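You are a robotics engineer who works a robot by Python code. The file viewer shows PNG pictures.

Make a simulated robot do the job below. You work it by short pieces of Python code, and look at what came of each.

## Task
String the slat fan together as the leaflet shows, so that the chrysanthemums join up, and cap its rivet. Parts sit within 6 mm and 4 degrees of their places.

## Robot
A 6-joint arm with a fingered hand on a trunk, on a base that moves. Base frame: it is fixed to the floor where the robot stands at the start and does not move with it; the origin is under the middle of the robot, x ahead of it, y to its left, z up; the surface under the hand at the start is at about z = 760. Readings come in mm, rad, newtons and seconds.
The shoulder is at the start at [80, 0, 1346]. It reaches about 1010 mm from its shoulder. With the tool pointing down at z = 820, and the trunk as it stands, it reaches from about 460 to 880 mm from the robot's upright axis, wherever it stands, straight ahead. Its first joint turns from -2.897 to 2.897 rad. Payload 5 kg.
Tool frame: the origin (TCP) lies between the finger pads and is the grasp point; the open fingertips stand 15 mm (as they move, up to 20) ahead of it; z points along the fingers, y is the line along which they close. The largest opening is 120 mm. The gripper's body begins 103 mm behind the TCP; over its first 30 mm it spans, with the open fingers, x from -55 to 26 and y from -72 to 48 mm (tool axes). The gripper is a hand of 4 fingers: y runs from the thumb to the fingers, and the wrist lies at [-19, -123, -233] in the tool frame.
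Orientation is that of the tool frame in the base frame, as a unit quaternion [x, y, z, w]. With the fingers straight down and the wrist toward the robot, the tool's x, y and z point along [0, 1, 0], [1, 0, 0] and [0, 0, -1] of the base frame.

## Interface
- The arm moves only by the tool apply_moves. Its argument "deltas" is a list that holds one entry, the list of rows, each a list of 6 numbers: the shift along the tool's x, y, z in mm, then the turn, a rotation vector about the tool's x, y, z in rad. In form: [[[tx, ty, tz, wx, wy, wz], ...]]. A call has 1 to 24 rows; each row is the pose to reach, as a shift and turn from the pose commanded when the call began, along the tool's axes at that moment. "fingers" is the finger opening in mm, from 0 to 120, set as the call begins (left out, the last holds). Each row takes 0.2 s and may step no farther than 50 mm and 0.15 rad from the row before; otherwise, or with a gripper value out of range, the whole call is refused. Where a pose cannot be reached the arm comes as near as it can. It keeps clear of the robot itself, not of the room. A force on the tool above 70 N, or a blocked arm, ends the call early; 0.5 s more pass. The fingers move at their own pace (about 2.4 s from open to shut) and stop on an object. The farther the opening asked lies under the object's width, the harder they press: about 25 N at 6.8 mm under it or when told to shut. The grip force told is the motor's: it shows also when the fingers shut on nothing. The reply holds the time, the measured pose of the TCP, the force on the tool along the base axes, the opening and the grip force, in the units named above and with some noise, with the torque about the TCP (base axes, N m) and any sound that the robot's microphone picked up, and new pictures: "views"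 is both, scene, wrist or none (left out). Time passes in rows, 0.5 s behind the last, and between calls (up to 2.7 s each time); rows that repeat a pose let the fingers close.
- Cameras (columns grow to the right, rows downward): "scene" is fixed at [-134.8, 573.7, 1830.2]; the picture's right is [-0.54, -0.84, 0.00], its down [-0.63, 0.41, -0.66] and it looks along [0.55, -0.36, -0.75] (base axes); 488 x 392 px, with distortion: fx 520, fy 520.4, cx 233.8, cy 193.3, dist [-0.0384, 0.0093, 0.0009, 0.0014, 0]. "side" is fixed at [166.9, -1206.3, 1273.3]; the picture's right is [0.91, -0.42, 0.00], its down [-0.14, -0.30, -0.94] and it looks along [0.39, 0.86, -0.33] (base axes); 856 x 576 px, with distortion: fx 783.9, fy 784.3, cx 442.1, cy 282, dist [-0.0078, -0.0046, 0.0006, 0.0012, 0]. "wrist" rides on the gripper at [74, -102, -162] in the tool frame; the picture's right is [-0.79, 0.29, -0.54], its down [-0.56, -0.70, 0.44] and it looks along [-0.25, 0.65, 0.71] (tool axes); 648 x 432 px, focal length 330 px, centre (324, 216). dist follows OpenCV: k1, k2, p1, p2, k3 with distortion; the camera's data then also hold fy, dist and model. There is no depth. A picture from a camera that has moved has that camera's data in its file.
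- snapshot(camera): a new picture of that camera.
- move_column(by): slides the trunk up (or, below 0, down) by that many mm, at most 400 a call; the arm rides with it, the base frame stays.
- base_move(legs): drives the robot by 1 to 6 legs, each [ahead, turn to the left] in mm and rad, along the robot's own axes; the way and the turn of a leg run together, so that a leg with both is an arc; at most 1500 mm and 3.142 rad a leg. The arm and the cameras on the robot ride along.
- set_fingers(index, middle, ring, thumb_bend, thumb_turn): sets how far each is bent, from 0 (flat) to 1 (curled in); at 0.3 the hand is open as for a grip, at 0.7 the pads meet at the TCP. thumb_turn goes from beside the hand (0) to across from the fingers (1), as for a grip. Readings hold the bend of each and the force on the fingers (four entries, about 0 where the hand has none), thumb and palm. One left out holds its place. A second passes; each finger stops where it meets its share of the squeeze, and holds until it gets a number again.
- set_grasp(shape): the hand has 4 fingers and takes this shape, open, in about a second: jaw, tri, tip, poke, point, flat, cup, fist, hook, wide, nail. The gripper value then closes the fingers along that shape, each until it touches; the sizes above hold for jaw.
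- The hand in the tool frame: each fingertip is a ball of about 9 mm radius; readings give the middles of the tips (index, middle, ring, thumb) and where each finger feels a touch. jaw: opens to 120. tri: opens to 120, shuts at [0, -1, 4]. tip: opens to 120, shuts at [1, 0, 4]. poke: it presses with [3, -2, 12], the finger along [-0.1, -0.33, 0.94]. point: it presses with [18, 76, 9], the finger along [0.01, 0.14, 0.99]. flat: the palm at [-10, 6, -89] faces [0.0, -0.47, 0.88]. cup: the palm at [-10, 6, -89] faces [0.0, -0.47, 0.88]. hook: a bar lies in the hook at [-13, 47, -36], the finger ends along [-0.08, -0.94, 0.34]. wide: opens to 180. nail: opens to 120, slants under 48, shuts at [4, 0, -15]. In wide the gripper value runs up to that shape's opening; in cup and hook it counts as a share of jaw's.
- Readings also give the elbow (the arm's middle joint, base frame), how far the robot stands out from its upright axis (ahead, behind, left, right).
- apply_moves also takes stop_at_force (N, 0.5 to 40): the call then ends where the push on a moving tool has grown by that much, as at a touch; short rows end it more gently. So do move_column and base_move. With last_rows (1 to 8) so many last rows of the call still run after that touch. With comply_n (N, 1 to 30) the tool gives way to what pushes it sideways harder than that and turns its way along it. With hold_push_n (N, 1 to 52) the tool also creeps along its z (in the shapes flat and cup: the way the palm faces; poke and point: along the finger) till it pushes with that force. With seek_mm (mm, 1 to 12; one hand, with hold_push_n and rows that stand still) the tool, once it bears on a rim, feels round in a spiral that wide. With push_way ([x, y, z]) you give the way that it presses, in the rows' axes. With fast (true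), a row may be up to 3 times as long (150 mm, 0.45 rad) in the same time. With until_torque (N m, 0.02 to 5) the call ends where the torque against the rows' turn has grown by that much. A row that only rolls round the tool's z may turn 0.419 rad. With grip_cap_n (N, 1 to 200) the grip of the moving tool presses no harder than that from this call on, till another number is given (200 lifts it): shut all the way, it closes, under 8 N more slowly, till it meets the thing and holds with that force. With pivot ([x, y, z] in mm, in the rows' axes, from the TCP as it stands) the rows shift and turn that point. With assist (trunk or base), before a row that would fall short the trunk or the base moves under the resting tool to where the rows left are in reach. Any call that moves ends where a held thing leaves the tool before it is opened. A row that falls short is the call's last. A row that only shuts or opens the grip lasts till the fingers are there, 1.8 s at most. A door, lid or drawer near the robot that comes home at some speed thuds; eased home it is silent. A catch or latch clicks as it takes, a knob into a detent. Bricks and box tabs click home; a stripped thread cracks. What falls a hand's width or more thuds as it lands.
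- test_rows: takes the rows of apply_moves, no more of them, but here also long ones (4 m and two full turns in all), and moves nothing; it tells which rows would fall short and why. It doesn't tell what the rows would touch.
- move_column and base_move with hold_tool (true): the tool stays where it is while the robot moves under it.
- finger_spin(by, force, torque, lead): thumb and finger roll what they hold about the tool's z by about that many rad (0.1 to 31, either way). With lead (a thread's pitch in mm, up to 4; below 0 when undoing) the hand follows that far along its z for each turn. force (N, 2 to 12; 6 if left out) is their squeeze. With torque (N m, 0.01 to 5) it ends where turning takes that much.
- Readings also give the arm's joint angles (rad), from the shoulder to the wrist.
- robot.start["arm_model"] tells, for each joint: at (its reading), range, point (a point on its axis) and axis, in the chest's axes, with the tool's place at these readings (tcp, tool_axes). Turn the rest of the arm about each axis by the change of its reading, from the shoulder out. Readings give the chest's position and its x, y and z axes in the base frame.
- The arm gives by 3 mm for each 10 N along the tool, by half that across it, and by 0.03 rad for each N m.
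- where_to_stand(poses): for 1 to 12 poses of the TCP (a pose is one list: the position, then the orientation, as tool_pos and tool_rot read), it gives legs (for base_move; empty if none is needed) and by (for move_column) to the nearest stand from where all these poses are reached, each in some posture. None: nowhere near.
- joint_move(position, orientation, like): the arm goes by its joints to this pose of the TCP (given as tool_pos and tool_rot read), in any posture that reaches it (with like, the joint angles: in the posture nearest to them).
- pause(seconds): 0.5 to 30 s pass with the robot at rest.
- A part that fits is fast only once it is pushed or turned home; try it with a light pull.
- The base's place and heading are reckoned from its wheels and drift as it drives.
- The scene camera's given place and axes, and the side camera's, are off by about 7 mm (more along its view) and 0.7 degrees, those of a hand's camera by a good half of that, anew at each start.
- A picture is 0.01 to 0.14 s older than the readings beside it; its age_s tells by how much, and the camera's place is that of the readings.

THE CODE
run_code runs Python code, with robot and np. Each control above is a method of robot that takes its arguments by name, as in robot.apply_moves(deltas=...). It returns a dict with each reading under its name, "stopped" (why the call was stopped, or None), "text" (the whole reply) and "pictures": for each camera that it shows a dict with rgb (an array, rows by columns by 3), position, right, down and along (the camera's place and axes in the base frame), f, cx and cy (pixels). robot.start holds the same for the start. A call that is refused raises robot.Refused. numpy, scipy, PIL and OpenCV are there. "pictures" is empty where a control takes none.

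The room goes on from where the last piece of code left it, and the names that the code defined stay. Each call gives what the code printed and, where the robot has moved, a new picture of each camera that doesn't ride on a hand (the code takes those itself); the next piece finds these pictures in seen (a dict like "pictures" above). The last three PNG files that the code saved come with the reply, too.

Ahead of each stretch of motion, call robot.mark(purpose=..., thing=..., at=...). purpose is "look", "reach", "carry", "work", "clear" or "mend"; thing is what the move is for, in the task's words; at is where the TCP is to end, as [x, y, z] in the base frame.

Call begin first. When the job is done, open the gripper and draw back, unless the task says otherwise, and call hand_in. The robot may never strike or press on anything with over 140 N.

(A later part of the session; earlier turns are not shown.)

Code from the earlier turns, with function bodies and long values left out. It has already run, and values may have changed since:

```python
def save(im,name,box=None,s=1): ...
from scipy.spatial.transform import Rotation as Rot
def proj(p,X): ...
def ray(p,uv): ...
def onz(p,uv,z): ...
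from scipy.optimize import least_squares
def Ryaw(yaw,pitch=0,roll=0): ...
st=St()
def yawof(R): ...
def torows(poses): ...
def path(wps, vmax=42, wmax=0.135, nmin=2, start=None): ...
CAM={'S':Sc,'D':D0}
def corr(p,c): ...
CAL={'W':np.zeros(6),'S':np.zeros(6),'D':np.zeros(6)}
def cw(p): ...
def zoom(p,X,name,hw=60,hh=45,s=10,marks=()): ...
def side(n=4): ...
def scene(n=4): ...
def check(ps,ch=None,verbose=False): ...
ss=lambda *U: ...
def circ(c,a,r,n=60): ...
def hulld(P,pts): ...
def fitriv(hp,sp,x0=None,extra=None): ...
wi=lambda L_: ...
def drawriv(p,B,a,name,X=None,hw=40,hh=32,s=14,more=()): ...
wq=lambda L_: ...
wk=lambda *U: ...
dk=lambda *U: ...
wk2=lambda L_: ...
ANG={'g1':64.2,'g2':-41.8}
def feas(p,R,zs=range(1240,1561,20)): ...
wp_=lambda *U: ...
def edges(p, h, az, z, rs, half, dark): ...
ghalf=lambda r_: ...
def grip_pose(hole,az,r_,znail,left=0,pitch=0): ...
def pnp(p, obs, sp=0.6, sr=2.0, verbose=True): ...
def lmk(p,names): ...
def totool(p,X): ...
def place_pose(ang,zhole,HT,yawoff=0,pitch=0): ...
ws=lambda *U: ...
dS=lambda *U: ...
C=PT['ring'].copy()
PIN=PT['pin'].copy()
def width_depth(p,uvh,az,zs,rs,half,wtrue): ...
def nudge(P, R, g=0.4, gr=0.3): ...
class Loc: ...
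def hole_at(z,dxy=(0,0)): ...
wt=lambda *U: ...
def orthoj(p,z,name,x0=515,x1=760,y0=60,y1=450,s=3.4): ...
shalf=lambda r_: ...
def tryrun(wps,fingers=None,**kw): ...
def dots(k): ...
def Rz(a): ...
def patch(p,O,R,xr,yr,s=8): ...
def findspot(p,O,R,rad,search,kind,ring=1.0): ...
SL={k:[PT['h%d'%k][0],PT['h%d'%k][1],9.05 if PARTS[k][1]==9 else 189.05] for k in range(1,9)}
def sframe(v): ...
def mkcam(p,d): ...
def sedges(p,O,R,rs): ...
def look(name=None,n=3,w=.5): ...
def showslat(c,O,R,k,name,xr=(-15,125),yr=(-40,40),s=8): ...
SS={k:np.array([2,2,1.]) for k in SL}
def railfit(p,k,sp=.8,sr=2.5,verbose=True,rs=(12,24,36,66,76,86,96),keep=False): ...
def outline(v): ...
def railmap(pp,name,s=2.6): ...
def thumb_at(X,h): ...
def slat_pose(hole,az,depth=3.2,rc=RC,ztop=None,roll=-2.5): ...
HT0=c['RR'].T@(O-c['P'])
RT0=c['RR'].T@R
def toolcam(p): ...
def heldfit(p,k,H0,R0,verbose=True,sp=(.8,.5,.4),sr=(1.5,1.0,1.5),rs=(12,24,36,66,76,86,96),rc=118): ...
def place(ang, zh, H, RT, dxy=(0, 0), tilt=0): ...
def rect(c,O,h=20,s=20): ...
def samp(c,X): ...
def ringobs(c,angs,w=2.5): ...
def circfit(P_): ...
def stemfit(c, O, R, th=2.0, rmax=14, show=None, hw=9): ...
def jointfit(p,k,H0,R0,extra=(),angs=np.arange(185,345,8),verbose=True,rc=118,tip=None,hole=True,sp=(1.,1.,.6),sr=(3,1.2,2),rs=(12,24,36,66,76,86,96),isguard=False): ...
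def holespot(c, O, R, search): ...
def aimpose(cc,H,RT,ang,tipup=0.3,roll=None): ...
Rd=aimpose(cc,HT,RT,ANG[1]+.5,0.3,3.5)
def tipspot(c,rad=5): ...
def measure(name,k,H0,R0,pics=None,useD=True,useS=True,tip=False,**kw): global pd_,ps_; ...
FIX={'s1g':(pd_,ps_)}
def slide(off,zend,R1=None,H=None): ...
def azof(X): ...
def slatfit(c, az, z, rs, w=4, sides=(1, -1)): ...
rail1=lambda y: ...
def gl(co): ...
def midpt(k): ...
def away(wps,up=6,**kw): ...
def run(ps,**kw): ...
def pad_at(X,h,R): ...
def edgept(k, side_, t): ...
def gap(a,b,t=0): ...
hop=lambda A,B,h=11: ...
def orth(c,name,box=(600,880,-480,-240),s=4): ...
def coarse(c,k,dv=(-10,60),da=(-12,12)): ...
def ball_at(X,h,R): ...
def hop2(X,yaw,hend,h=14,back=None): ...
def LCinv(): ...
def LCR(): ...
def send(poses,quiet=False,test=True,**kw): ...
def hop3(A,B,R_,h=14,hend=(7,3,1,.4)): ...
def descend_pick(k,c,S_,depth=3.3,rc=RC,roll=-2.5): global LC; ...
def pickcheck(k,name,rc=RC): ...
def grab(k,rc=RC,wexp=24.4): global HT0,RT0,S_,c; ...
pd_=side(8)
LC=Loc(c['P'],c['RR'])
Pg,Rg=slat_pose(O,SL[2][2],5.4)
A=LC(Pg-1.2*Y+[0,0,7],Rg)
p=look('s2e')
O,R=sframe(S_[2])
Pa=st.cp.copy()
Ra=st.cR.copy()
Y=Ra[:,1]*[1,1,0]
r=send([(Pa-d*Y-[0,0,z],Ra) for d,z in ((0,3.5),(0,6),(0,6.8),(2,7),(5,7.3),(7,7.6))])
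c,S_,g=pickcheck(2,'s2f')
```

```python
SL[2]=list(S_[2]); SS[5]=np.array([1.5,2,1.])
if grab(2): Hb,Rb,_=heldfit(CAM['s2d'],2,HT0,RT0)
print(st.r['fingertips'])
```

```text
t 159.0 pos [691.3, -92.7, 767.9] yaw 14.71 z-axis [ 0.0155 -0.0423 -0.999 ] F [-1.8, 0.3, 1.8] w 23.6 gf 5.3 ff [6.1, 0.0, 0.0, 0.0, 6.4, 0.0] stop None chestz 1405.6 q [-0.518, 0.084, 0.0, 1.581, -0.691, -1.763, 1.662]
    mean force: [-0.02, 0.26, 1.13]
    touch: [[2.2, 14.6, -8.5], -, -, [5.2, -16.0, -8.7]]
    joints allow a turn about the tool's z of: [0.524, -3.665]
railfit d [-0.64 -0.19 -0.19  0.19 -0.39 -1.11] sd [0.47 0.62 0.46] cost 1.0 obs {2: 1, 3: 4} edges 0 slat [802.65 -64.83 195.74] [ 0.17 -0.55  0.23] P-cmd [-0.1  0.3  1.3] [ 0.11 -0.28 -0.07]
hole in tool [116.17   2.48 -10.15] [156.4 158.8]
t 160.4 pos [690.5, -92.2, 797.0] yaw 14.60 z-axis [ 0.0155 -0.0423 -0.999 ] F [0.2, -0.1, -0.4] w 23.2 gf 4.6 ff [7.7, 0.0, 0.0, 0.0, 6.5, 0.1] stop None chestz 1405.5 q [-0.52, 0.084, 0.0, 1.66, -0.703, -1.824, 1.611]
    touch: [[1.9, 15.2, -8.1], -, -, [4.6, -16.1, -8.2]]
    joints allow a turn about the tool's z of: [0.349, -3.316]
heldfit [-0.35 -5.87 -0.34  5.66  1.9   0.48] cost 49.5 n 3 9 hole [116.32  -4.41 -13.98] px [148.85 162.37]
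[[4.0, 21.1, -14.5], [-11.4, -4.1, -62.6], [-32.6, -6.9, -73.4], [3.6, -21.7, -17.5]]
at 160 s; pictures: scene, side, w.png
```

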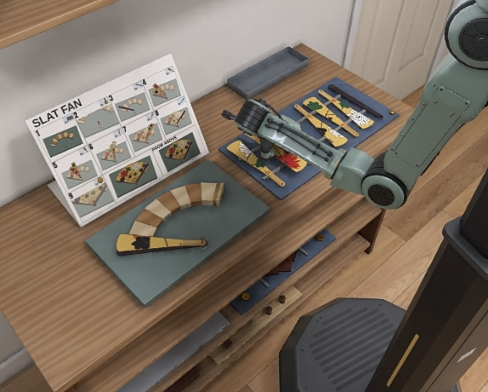

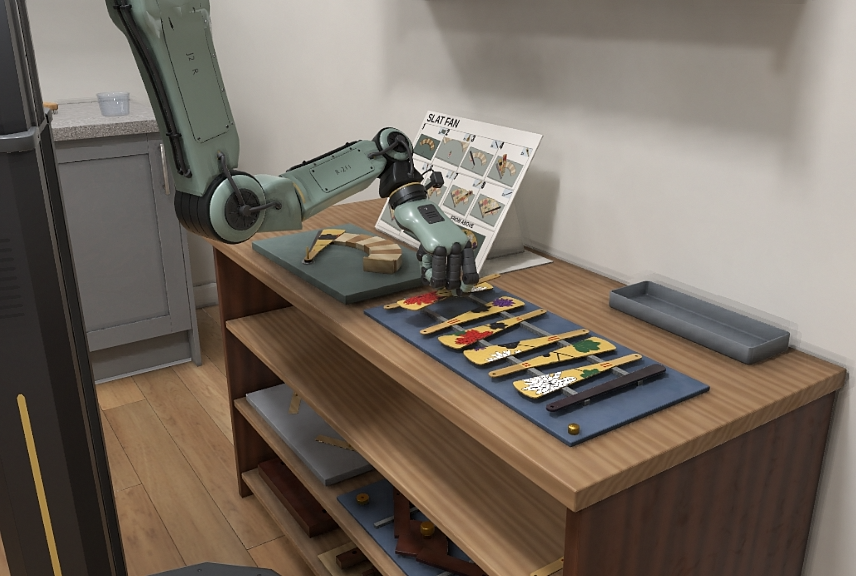

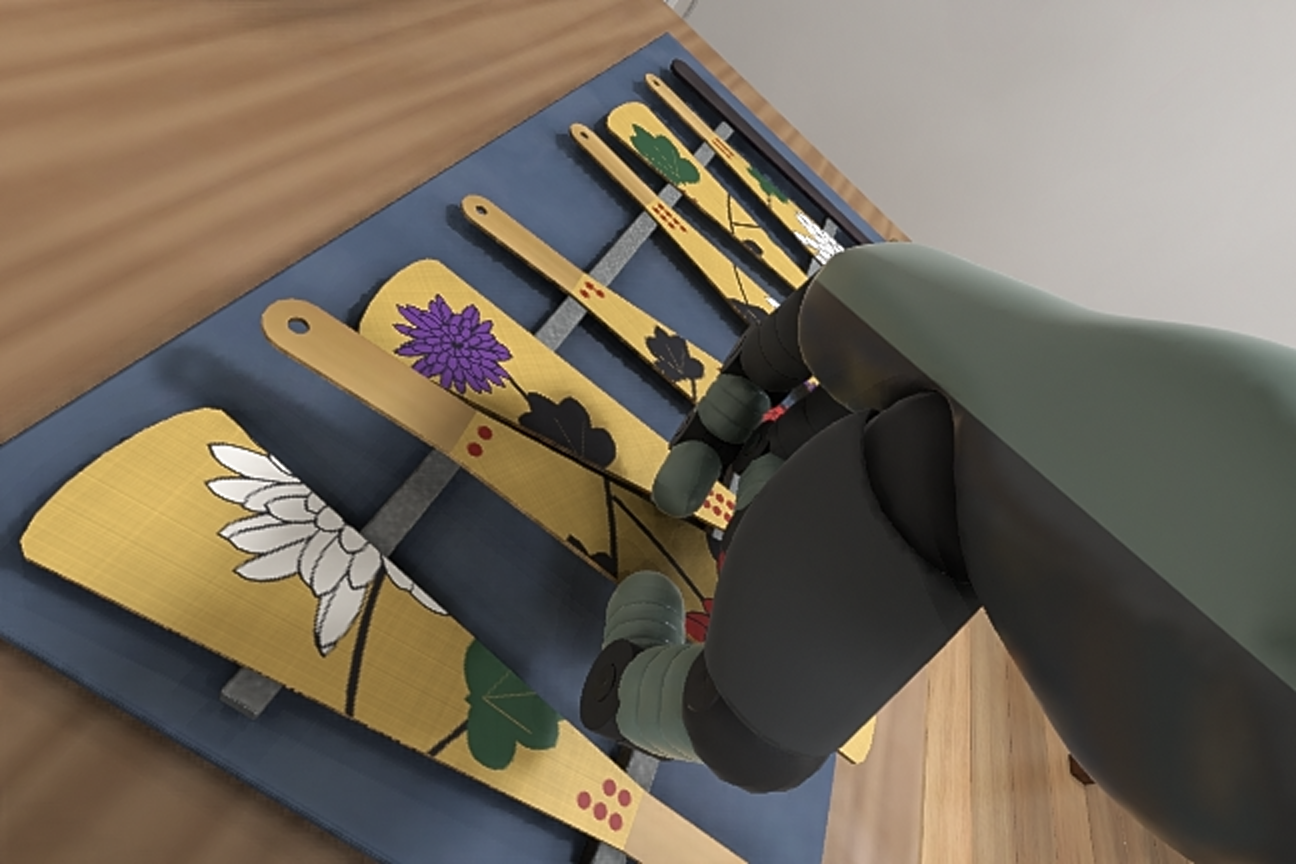

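```python
RTN=np.diag([-1.,1,-1]); HTN=np.array([116.6,-0.6,-9.6])
HT,RT,_=heldfit(CAM['s2d'],2,HTN,RTN,sp=(1,.6,.5),sr=(1,1,2))
def turnpath(Pend,Rend,y0,y1,mids):
    return [(np.array(m[:3],float),Ryaw(*m[3:])) for m in mids]+[(Pend,Rend)]
RTp=RT.copy()
def level(RT,roll=1.0):
    # the held slat's frame with its roll taken as the hand's, less the fit's bias
    x=RT[:,0]; y=np.array([0,1,0.]); y=y-x*(x@y); y/=np.linalg.norm(y); return np.array([x,y,np.cross(x,y)]).T@Rot.from_euler('x',-roll,degrees=True).as_matrix()
RT=level(RT,0)
Ph,Rh=place(ANG[2]+.5,PIN[2]+16,HT,level(RT,1.5)); print(Ph,yawof(Rh),Rh[:,2])
wps=[(np.array([684,-55,826.]),Ryaw(35,0,-2)),(np.array([668,50,846.]),Ryaw(90,0,-2)),(np.array([652,170,850.]),Ryaw(150,0,-2)),(Ph+[6,-45,17],Ryaw(208,0,-2)),(Ph,Rh)]
ps=path(wps,wmax=.14); print(len(ps)); check(ps,verbose=False)
def testlong(ps):
    k=int(np.ceil(len(ps)/24)); q=ps[k-1::k]; 
    if len(ps)%k: q=q+[ps[-1]]
    t=robot.test_rows(deltas=[torows(q)])['text']; print(t.split('\n')[0] if 'every row' in t else t); return 'every row' in t
testlong(ps)
for p_,R_ in ps[::2]: print(p_.round(0),round(yawof(R_)),'hole',(p_+R_@HT).round(0),'end',(p_+R_@[-95,0,-9]).round(0),'cam',(p_+R_@[74,-102,-162]).round(0))
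```

```text
heldfit [ 0.18 -0.32  0.15  4.26  2.21  1.62] cost 30.2 n 3 11 hole [116.29  -4.44 -14.17] px [148.93 162.22]
[622.57874064 319.56833184 819.97887176] -137.46047798993112 [ 0.00927958  0.04405043 -0.99898621]
28
max err 0.0 qmin [-0.77 -0.11  1.02 -0.7  -1.81 -1.62] qmax [-0.53  0.57  2.03  0.68 -1.24  1.56]
would fall short: row 12, 13, 14 (row 12: joint 5 at its end (1 is at the shoulder); short by 16.0 mm and 3.316 rad; another posture of the arm reaches the last pose; with assist the robot looks for a place from which the rows are in reach)
fingertips at the last pose, as now bent (base frame): [[605.0, 332.0, 836.0], [632.0, 321.0, 885.0], [650.0, 334.0, 895.0], [635.0, 301.0, 838.0]]
[689. -87. 800.] 18 hole [798. -46. 814.] end [ 598. -115.  809.] cam [726.  40. 958.]
[685. -61. 823.] 32 hole [781.   5. 837.] end [ 604. -111.  832.] cam [691.  70. 982.]
[680. -31. 833.] 48 hole [755.  58. 847.] end [ 616. -101.  842.] cam [650.  96. 992.]
[676.  -1. 840.] 64 hole [723. 105. 854.] end [633. -86. 849.] cam [612. 113. 998.]
[671.  29. 844.] 79 hole [688. 144. 858.] end [653. -64. 853.] cam [ 579.  122. 1003.]
[667.  60. 847.] 95 hole [652. 175. 861.] end [675. -35. 856.] cam [ 553.  124. 1005.]
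[663.  92. 848.] 111 hole [617. 199. 862.] end [696.   3. 857.] cam [ 536.  123. 1006.]
[659. 124. 849.] 127 hole [585. 214. 863.] end [715.  47. 858.] cam [ 528.  119. 1008.]
[654. 155. 850.] 142 hole [559. 222. 864.] end [729.  97. 859.] cam [ 530.  115. 1008.]
[649. 185. 850.] 158 hole [540. 223. 864.] end [737. 149. 859.] cam [ 540.  112. 1008.]
[643. 210. 848.] 174 hole [527. 218. 862.] end [737. 200. 857.] cam [ 558.  111. 1006.]
[636. 237. 844.] -170 hole [523. 212. 858.] end [730. 252. 853.] cam [ 581.  118. 1002.]
[630. 268. 838.] -155 hole [527. 214. 852.] end [716. 309. 847.] cam [609. 139. 996.]
[624. 309. 824.] -141 hole [537. 231. 835.] end [697. 369. 836.] cam [631. 177. 981.]
at 160 s; pictures: scene, side
```

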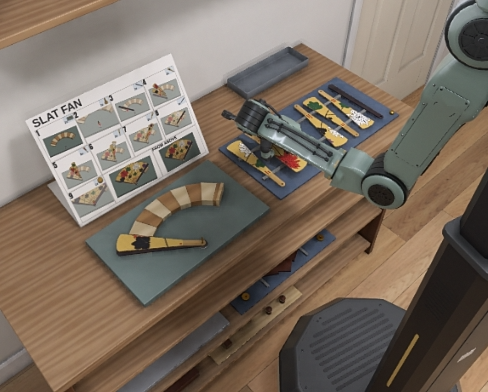

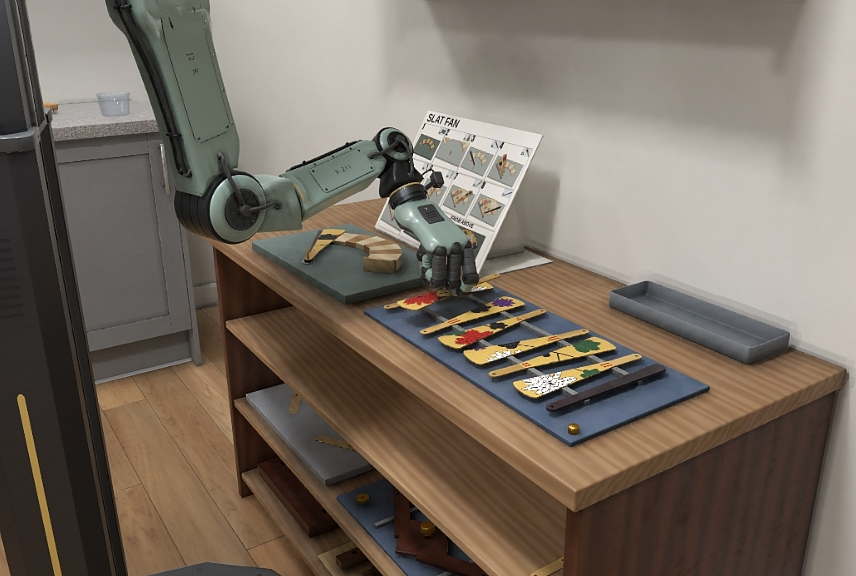

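```python
def onray(k,name,zt=None):
    # in-hand frame from the hole's pixel, taking the slat as nearly level in the hand
    ct=toolcam(CAM[name]); uv=holespot(ct,HTN,RTN,8); v=ray(ct,uv); H=ct['position']+v*((-10.3 if zt is None else zt)-ct['position'][2])/v[2]
    G=np.array([H[0]-118,-.7,-9.6]); x=(G-H)/np.linalg.norm(G-H); y=np.array([0,1,0.]); y=y-x*(x@y); y/=np.linalg.norm(y)
    print('hole px',uv.round(1),'H',H.round(2)); return H,np.array([x,y,np.cross(x,y)]).T
HT,RT=onray(2,'s2d',-11.3)
Ph,Rh=place(ANG[2]+.5,PIN[2]+17,HT,level(RT,1.5))
wps=[(np.array([684,-55,826.]),Ryaw(35,0,-2)),(np.array([668,50,846.]),Ryaw(90,0,-2)),(np.array([652,170,850.]),Ryaw(150,0,-2)),(Ph+[6,-45,17],Ryaw(208,0,-2)),(Ph,Rh)]
r=run(path(wps,wmax=.14))
cc,H1,R1=measure('s2g',2,HT,RT); save(cc['rgb'],'w.png',None,2)
```

```text
hole px [148.9 162.3] H [117.08  -2.59 -11.3 ]
t 163.5 pos [660.7, 109.5, 851.1] yaw 119.17 z-axis [ 0.0345  0.0192 -0.9992] F [-0.8, -0.3, -1.0] w 23.2 gf 5.2 ff [7.5, 0.0, 0.0, 0.0, 6.7, 0.0] stop None chestz 1405.6 q [-0.611, -0.075, 0.0, 2.005, -0.019, -1.244, 0.028]
    touch: [[2.0, 15.5, -8.0], -, -, [4.5, -15.8, -8.6]]
    joints allow a turn about the tool's z of: [1.571, -1.745]
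t 166.8 pos [622.8, 319.7, 823.1] yaw -136.58 z-axis [-0.0081  0.0312 -0.9995] F [-0.1, -0.1, 0.3] w 22.7 gf 5.4 ff [6.6, 0.0, 0.1, 0.0, 7.4, 0.0] stop None chestz 1405.6 q [-0.768, 0.59, 0.0, 0.99, 0.672, -1.606, -1.625]
    touch: [[1.0, 13.8, -7.2], -, -, [5.2, -15.4, -7.7]]
    joints allow a turn about the tool's z of: [3.665, -0.524]
joint [ 0.59 -0.38  0.22 -0.1   2.08  0.9   0.46  0.21 -0.04  0.01  0.01  0.15] cost 9.4 n 3 10 20
  hole in tool [116.3   -4.82 -15.79] hole-PIN [ 1.91 -0.24 22.65] az 45.34 pitch(tip up) -1.96 roll(left up) 1.46 P-cmd [-0.33  1.11  1.41] extra res []
   side [-0.75  0.99  0.89 73.51 -3.69] 3.5
   scene [-0.17  0.95  1.16 73.79 -3.31] 1.1
joint [ 0.59 -0.49  0.37 -0.06  1.77  0.68 -0.34  0.44 -1.52 -0.46 -0.95 -0.47] cost 13.6 n 3 10 20
  hole in tool [116.34  -4.47 -15.3 ] hole-PIN [ 0.78  0.29 20.67] az 45.07 pitch(tip up) -1.64 roll(left up) 1.43 P-cmd [-1.12  1.35 -0.06] extra res [[0.17, -0.02], [0.25, -0.03]]
at 167 s; pictures: scene, side, z.png, w.png
```

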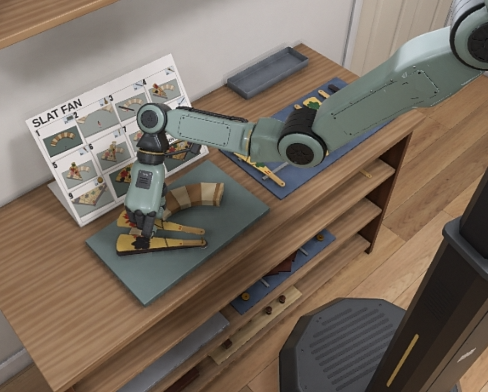

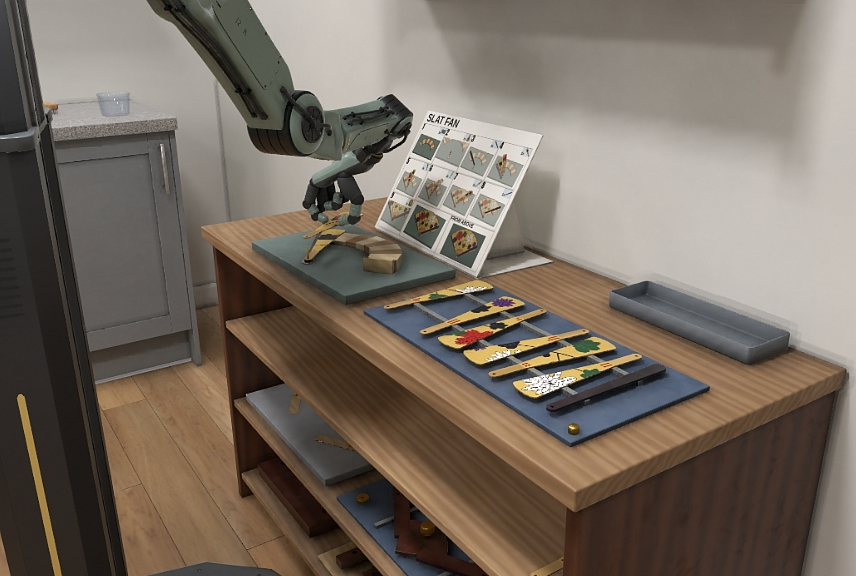

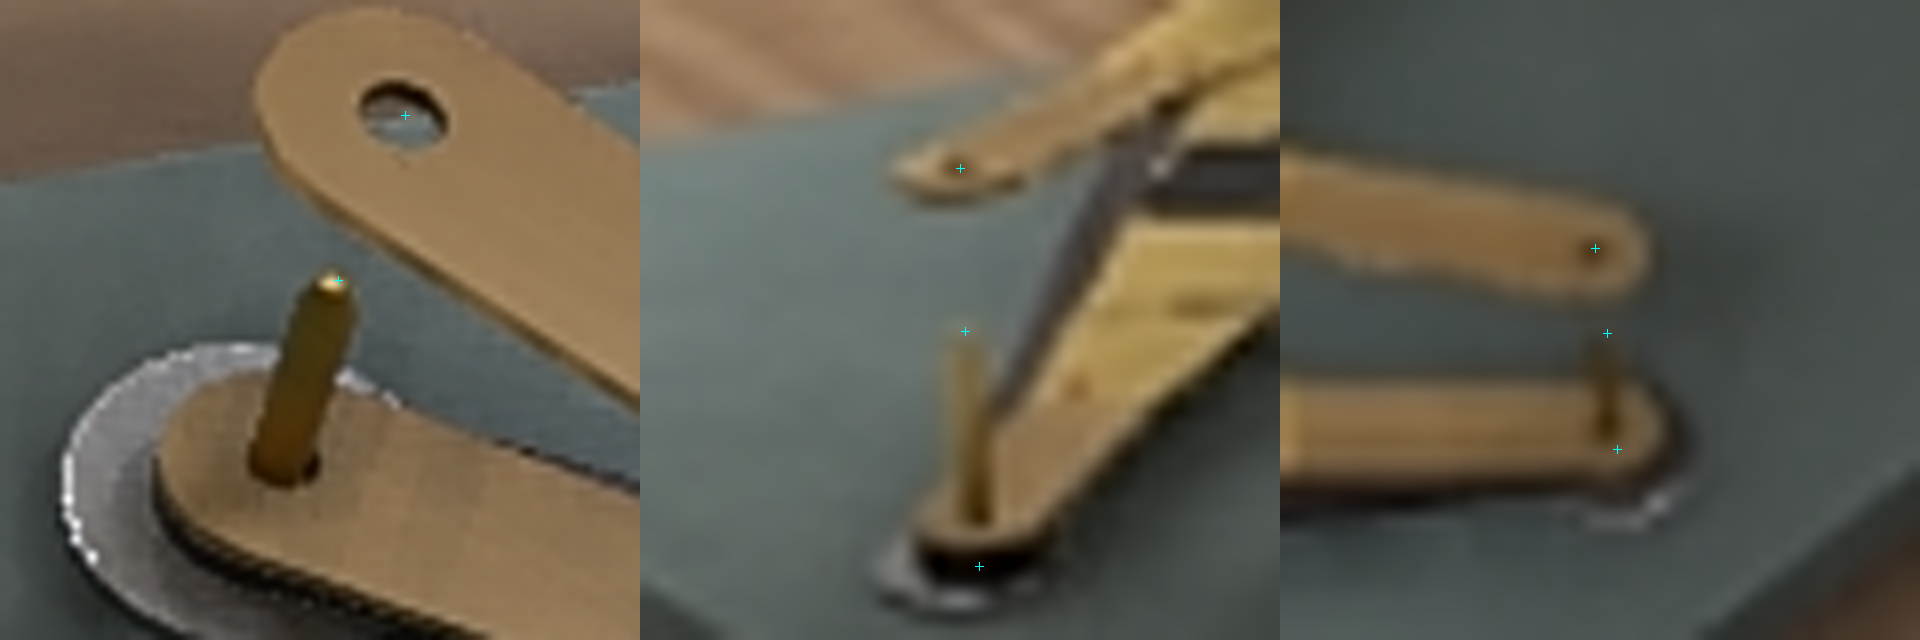

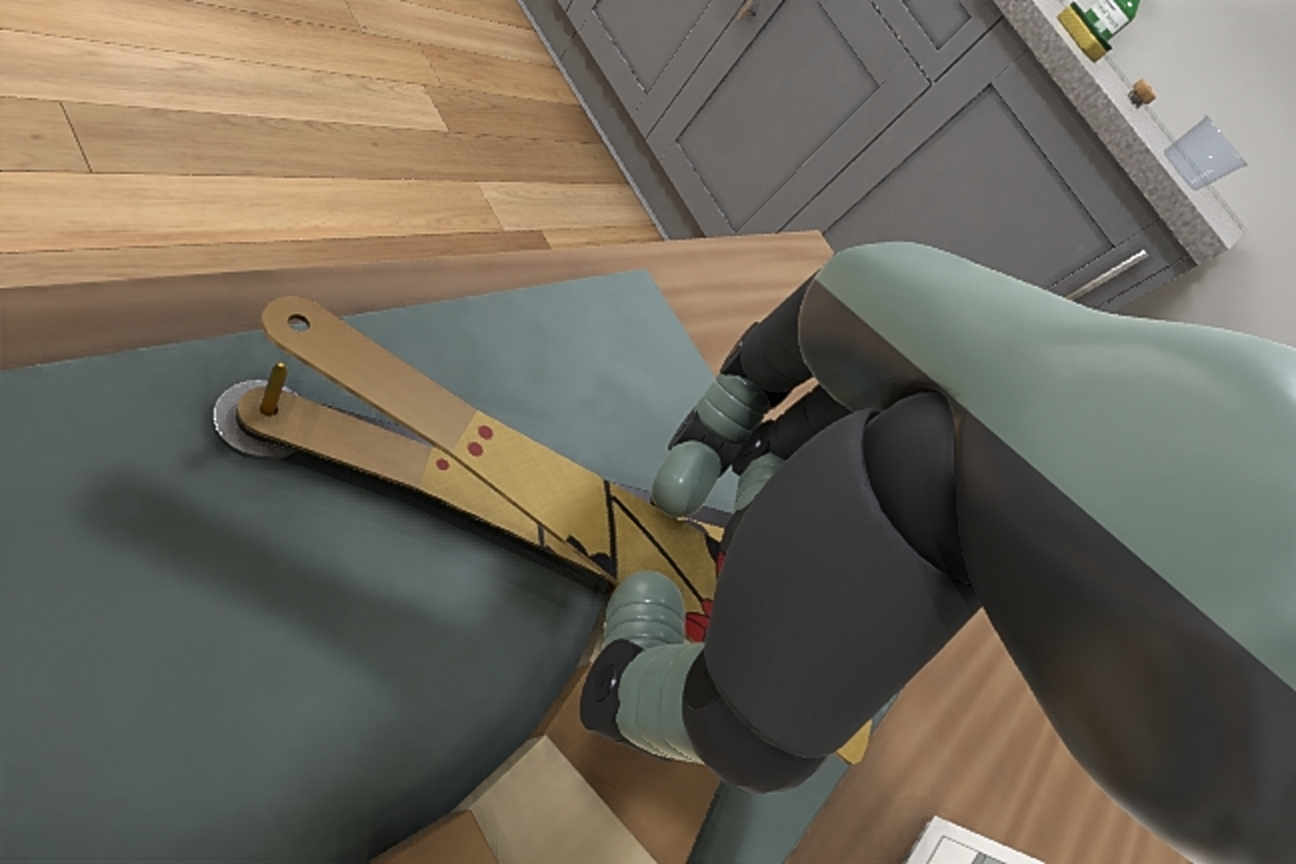

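```python
def ringcam(name,angs=np.arange(185,345,8),dP=None):
    p=CAM[name]; x=np.zeros(6)
    for it in range(3):
        ro=ringobs(mkcam(p,x),angs,3 if it==0 else 1.5)
        def f(x):
            cc=mkcam(p,x); return np.r_[x[:3]/.9,x[3:]/2.5,[(np.linalg.norm(onz(cc,uv,C[2])-C)-13.15)/.2 for uv in ro]]
        x=least_squares(f,x,loss='soft_l1').x
    return mkcam(p,x)
rays=[]
for n_ in ('s','t','s1g','s1h','s1i','s2g'):
    c_=ringcam(n_); t=tipspot(c_)
    if t is not None: print(n_,(onz(c_,t,PIN[2])-PIN).round(2),(t-proj(c_,PIN)).round(2))
```

```text
no tip 105.0
t [ 0.41 -0.35  0.  ] [-0.89  0.45]
s1g [ 0.26 -0.4   0.  ] [-0.89  0.29]
no tip 176.0
s1i [ 0.4  -0.08  0.  ] [-0.22  0.64]
s2g [ 0.14 -0.34  0.  ] [-0.64  0.25]
at 167 s; pictures: none, as the robot has not moved
```

```python
PIN=PIN+[0.25,-0.28,0]
def enter(k,cc,H1,R1,roll=1.5,ang=None,zt=-0.8,bias=(0.1,-0.25)):
    global HT,RT,LC,Rd
    HT=H1.copy(); RT=R1.copy(); nudge(cc['P'],cc['RR'],.7,.5); LC=Loc(cc['P'],cc['RR']); Rd=aimpose(cc,HT,RT,ANG[k]+.6 if ang is None else ang,0.2,roll)
    h=(cc['P']+cc['RR']@HT)[2]-PIN[2]
    zs=list(np.linspace(h-3,5,max(2,int(np.ceil((h-8)/6))+1)))+[2.2,zt+.6,zt]
    return send([hole_at(PIN[2]+z,bias) for z in zs])
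cc,H1,R1=measure('s2g',2,H1,R1,pics=FIX['s2g'],tip=True)
r=enter(2,cc,H1,R1)
cc,H1,R1=measure('s2h',2,HT,RT,tip=True,sr=(2,.4,.6))
```

```text
joint [ 0.   -0.04  0.07 -0.06  0.22  0.16  0.49  0.23 -0.08 -0.18  0.36  0.16] cost 7.6 n 3 10 20
  hole in tool [116.3   -4.84 -15.83] hole-PIN [ 1.71  0.05 22.7 ] az 45.27 pitch(tip up) -1.90 roll(left up) 1.44 P-cmd [-0.29  1.14  1.38] extra res []
   side [-0.8   1.05  0.91 73.89 -4.42] 3.5
   scene [-0.14  0.96  1.16 73.92 -3.37] 1.1
joint [-0.01 -0.15  0.21 -0.03 -0.1  -0.07 -0.32  0.51 -1.6  -1.23 -0.75 -0.49] cost 12.8 n 3 10 20
  hole in tool [116.35  -4.47 -15.3 ] hole-PIN [ 0.54  0.65 20.66] az 44.99 pitch(tip up) -1.58 roll(left up) 1.38 P-cmd [-1.1   1.41 -0.14] extra res [[0.2, -0.05], [0.22, -0.01]]
t 168.3 pos [623.0, 317.3, 805.2] yaw -137.21 z-axis [ 0.0141  0.0463 -0.9988] F [0.2, 1.5, 0.3] w 22.7 gf 4.8 ff [6.7, 0.1, 0.1, 0.0, 7.4, 0.1] stop None chestz 1405.6 q [-0.764, 0.567, 0.0, 0.981, 0.672, -1.553, -1.656]
    touch: [[2.0, 14.4, -8.3], -, -, [4.0, -15.5, -8.8]]
    joints allow a turn about the tool's z of: [3.665, -0.524]
joint [ 0.01  0.04  0.19 -0.56  0.06  0.15 -0.32  0.64  0.6  -1.62  1.42 -0.57] cost 5.9 n 3 5 20
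  hole in tool [116.32  -4.72 -15.61] hole-PIN [ 0.78 -1.24  2.37] az 44.49 pitch(tip up) -0.17 roll(left up) 0.79 P-cmd [ 0.22 -0.53  2.17] extra res []
   side [ -4.07   2.62   3.25 237.1  -60.45] 8.6
   scene [-1.000e-02  1.270e+00  1.390e+00  7.973e+01 -2.830e+00] 7.1
joint [ 0.17  0.56 -0.38 -0.13 -0.54 -0.14 -0.79  0.79 -0.18 -1.52  0.65 -0.92] cost 7.9 n 2 5 20
  hole in tool [116.27  -3.62 -13.8 ] hole-PIN [-0.42 -0.13 -0.26] az 44.17 pitch(tip up) 0.46 roll(left up) 1.20 P-cmd [-0.25 -0.38  1.39] extra res [[-0.09, -0.09]]
at 168 s; pictures: scene, side, z.png
```

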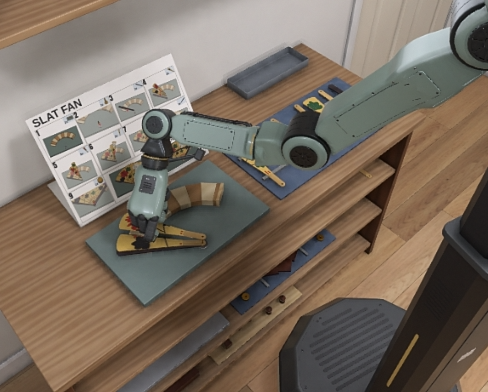

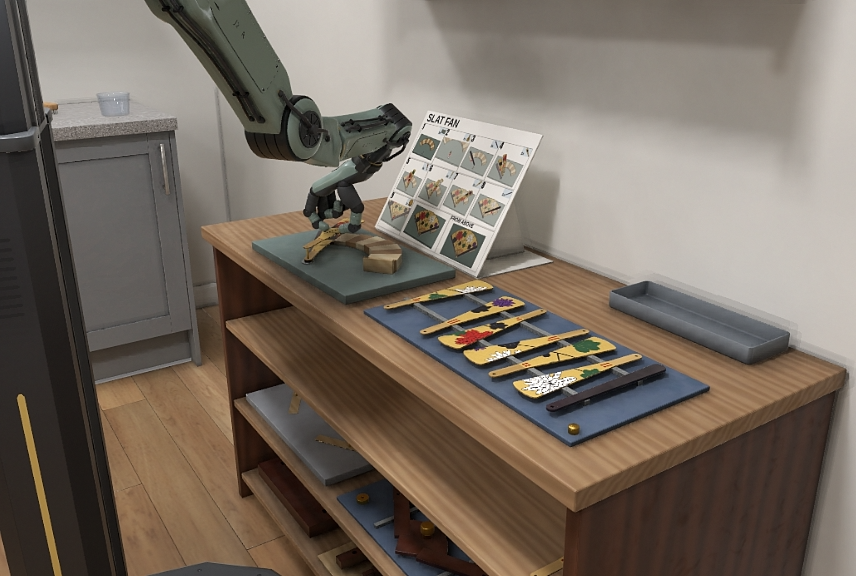

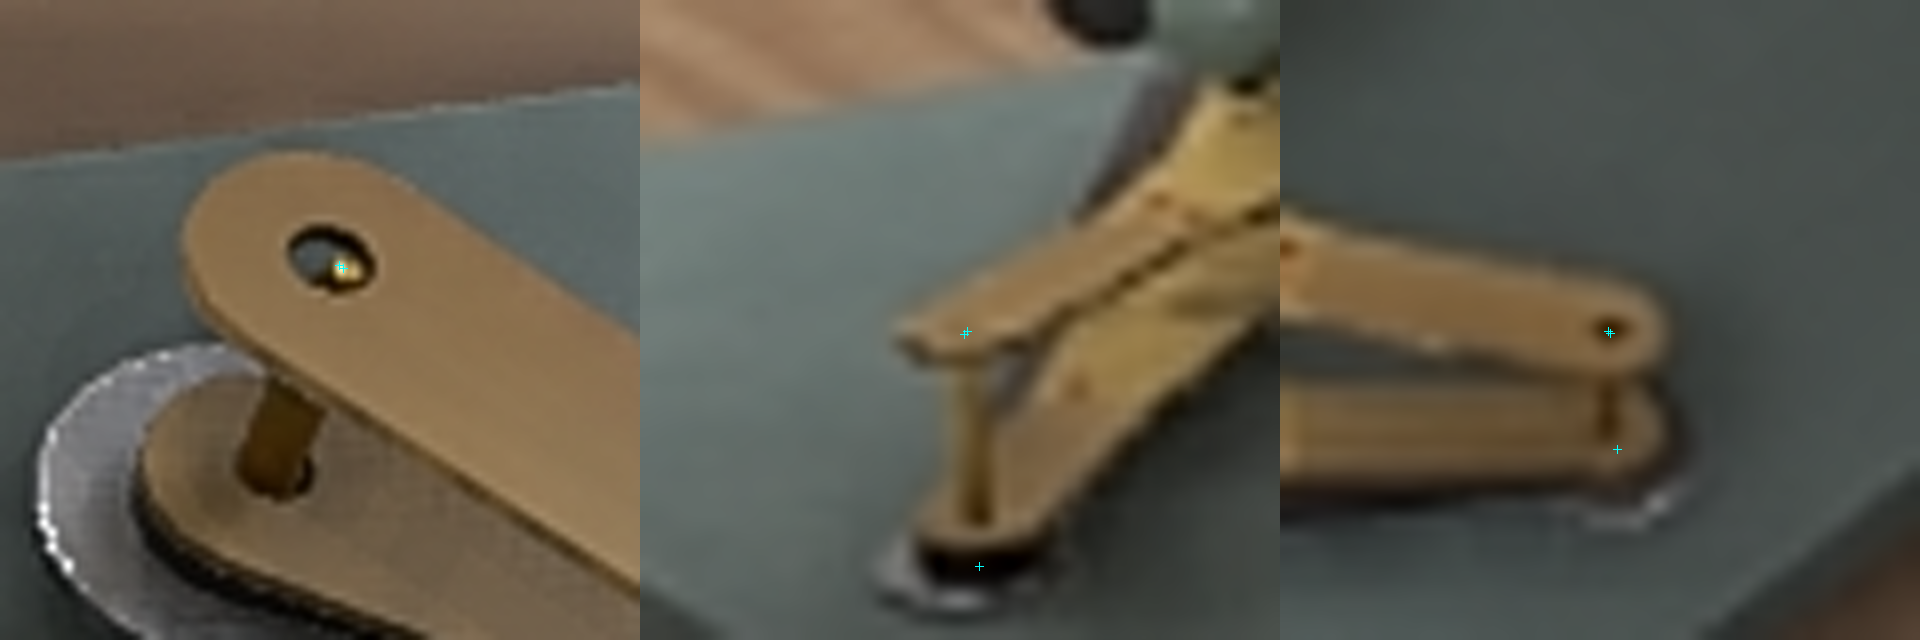

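```python
def tipoff(name,k,zh,**kw):
    p=CAM[name]; t=tipspot(corr(p,CAL['W'])); cc,H1,R1=jointfit(p,k,HT,RT,tip=t,sr=(2,.4,.6),**kw); Hw=cc['P']+cc['RR']@H1
    X=onz(cc,proj(cc,Hw),PIN[2]+zh); T=onz(cc,t,PIN[2]) if t is not None else PIN; G=cc['P']+cc['RR']@(H1+118*R1[:,0])
    print('off',(X-T).round(2),'grip az %.2f z %.1f'%(azof(G-(X-T)),G[2])); return X-T
off=tipoff('s2h',2,-0.2)
SEAT=lambda k:786.6+2*k
r=send(slide(off,SEAT(2)+2.0))
p=look('s2i'); save(p['rgb'],'w.png',(60,120,420,400),4)
cc,H1,R1=jointfit(CAM['s2i'],2,HT,RT,hole=False,tip=tipspot(p)); G=cc['P']+cc['RR']@(H1+118*R1[:,0]); print(azof(G),G[2])
```

```text
joint [ 0.01  0.04  0.19 -0.56  0.06  0.15 -0.32  0.64  0.6  -1.62  1.42 -0.57] cost 5.9 n 3 5 20
  hole in tool [116.32  -4.72 -15.61] hole-PIN [ 0.78 -1.24  2.37] az 44.49 pitch(tip up) -0.17 roll(left up) 0.79 P-cmd [ 0.22 -0.53  2.17] extra res []
off [-0.78 -0.26 -0.2 ] grip az 43.43 z 815.8
t 170.0 pos [624.4, 318.8, 783.3] yaw -137.07 z-axis [ 0.0181  0.0523 -0.9985] F [0.6, 0.1, -0.2] w 22.6 gf 5.0 ff [6.4, 0.1, 0.1, 0.1, 8.9, 0.1] stop None chestz 1405.6 q [-0.763, 0.583, 0.0, 0.888, 0.677, -1.489, -1.709]
    touch: [[2.3, 13.0, -8.9], -, -, [0.4, -18.2, -7.5]]
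    joints allow a turn about the tool's z of: [3.491, -0.349]
joint [ 0.06 -1.61 -0.25  2.67  0.55 -1.05  0.02  0.15 -0.25  1.22 -1.2  -0.1 ] cost 4.0 n 2 3 19
  hole in tool [116.24  -3.94 -16.23] hole-PIN [  1.06   0.22 -20.45] az 43.41 pitch(tip up) -0.19 roll(left up) 4.10 P-cmd [0.13 0.28 0.74] extra res []
42.95073906702151 792.9099173887188
at 170 s; pictures: scene, side, w.png
```

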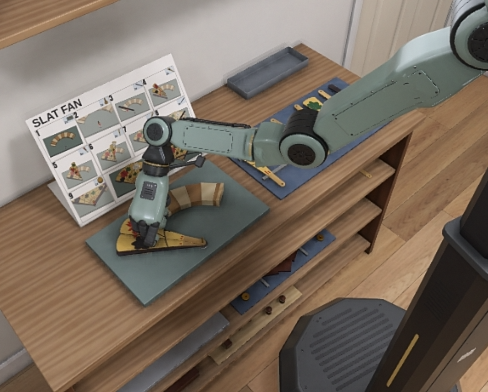

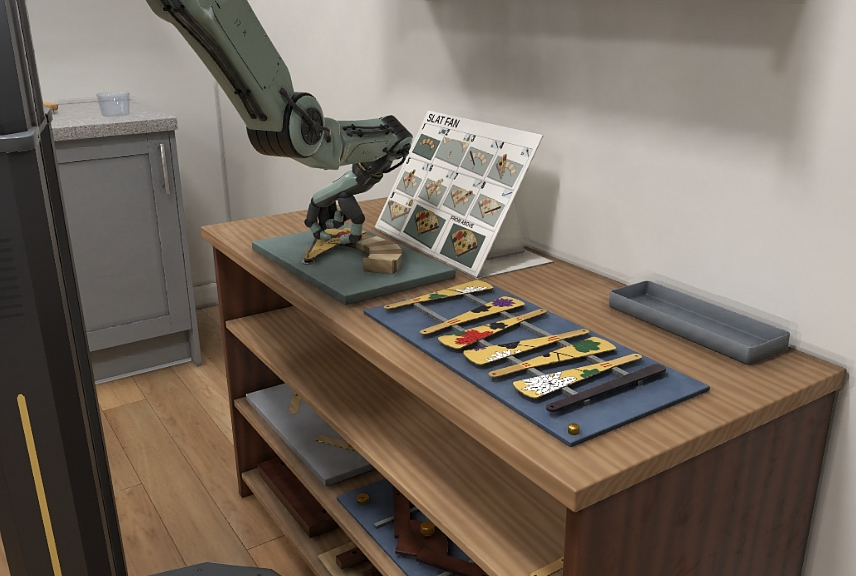

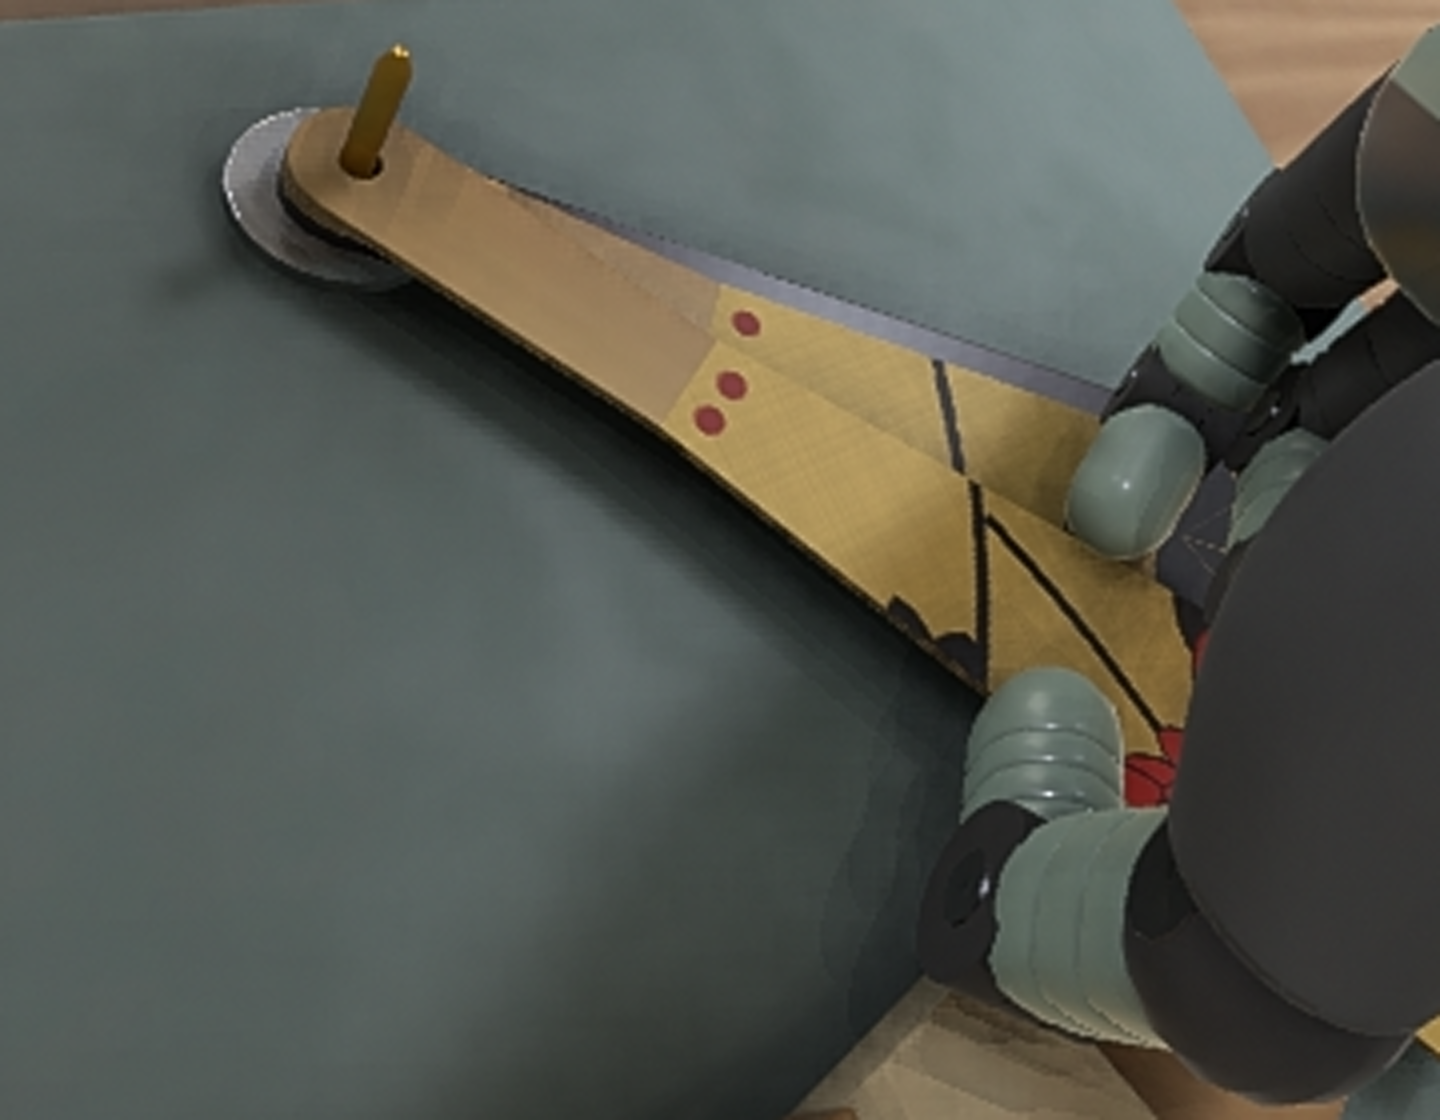

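```python
def bearing(name,k,zrel=2.0,verbose=True):
    # bearing of the top slat from its dots and right edge, the hole taken at the rivet
    p=CAM[name]; c_=ringcam(name); z=SEAT(k)+zrel; az=ANG[k]; o=slatfit(c_,az,z,(15,25,35,62,70,78,86),w=3,sides=(-1,))[-1]
    rs=np.array((15,25,35,62,70,78,86.)); b,a=np.polyfit(rs,o,1)
    G=C+Rz(az)@np.array([156,a+b*156,0])
    if verbose: print('right edge offsets',o,'hub %.2f slope %.2f deg; offset at r=126: %.1f, r=186: %.1f'%(a,np.degrees(b),a+b*126,a+b*186))
    return a,b
bearing('s2i',2); bearing('s1h',1,2.5); bearing('s1i',1,0)
ps_=scene(6); print(slatfit(ps_,ANG[2],792.6,(20,40,70,185,190,195,200)))
```

```text
right edge offsets [-1.4, -1.5, -1.5, -1.6, -1.6, -1.6, -1.6] hub -1.40 slope -0.15 deg; offset at r=126: -1.7, r=186: -1.9
right edge offsets [1.5, 1.5, 1.6, 1.6, 1.7, 1.7, 1.8] hub 1.43 slope 0.22 deg; offset at r=126: 1.9, r=186: 2.1
right edge offsets [0.2, 0.3, 0.4, 0.8, 0.9, 1.0, 1.1] hub -0.02 slope 0.75 deg; offset at r=126: 1.6, r=186: 2.4
{1: [-0.4, -1.5, -2.5, -3.0, -2.9, -3.0, -3.2], -1: [0.9, 0.1, 0.3, -4.0, 3.9, 3.2, 2.6]}
at 170 s; pictures: none, as the robot has not moved
```

```python
def swing(da,dz=0):
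    Q=Rz(da); return (np.r_[PIN[:2],0]+Q@(st.cp-np.r_[PIN[:2],0])+[0,0,dz],Q@st.cR)
r=send([swing(.6,0),swing(1.1,-.2),swing(1.1,-.5)])
p=look('s2j'); bearing('s2j',2,1.5)
robot.mark(purpose='clear',thing='slat 2',at=(st.cp+[0,0,28]).tolist())
r=send([(st.cp,st.cR)],fingers=30)
p=look('s2k'); save(p['rgb'],'w.png',(60,120,420,400),4); bearing('s2k',2,0)
```

```text
t 170.8 pos [623.4, 320.7, 784.9] yaw -136.20 z-axis [ 0.0159  0.0517 -0.9985] F [0.0, 0.2, 0.3] w 22.6 gf 5.9 ff [6.3, 0.0, 0.0, 0.0, 8.0, 0.1] stop None chestz 1405.6 q [-0.768, 0.59, 0.0, 0.874, 0.677, -1.494, -1.721]
    touch: [[1.4, 12.7, -9.0], -, -, [2.0, -18.5, -7.3]]
    joints allow a turn about the tool's z of: [3.491, -0.349]
right edge offsets [-0.8, -0.7, -0.5, -0.1, 0.0, 0.1, 0.2] hub -1.03 slope 0.83 deg; offset at r=126: 0.8, r=186: 1.7
t 172.1 pos [623.3, 320.6, 784.6] yaw -136.09 z-axis [ 0.0132  0.0528 -0.9985] F [0.3, -0.9, 0.5] w 30.0 gf 0.0 ff [0.0, 0.0, 0.1, 0.1, 0.1, 0.1] stop None chestz 1405.6 q [-0.766, 0.59, 0.0, 0.874, 0.677, -1.494, -1.723]
    mean force: [0.21, -0.01, -0.11]
    joints allow a turn about the tool's z of: [3.491, -0.349]
right edge offsets [0.4, 0.4, 0.6, 0.8, 0.9, 1.1, 1.1] hub 0.20 slope 0.61 deg; offset at r=126: 1.5, r=186: 2.2
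at 172 s; pictures: scene, side, w.png
```

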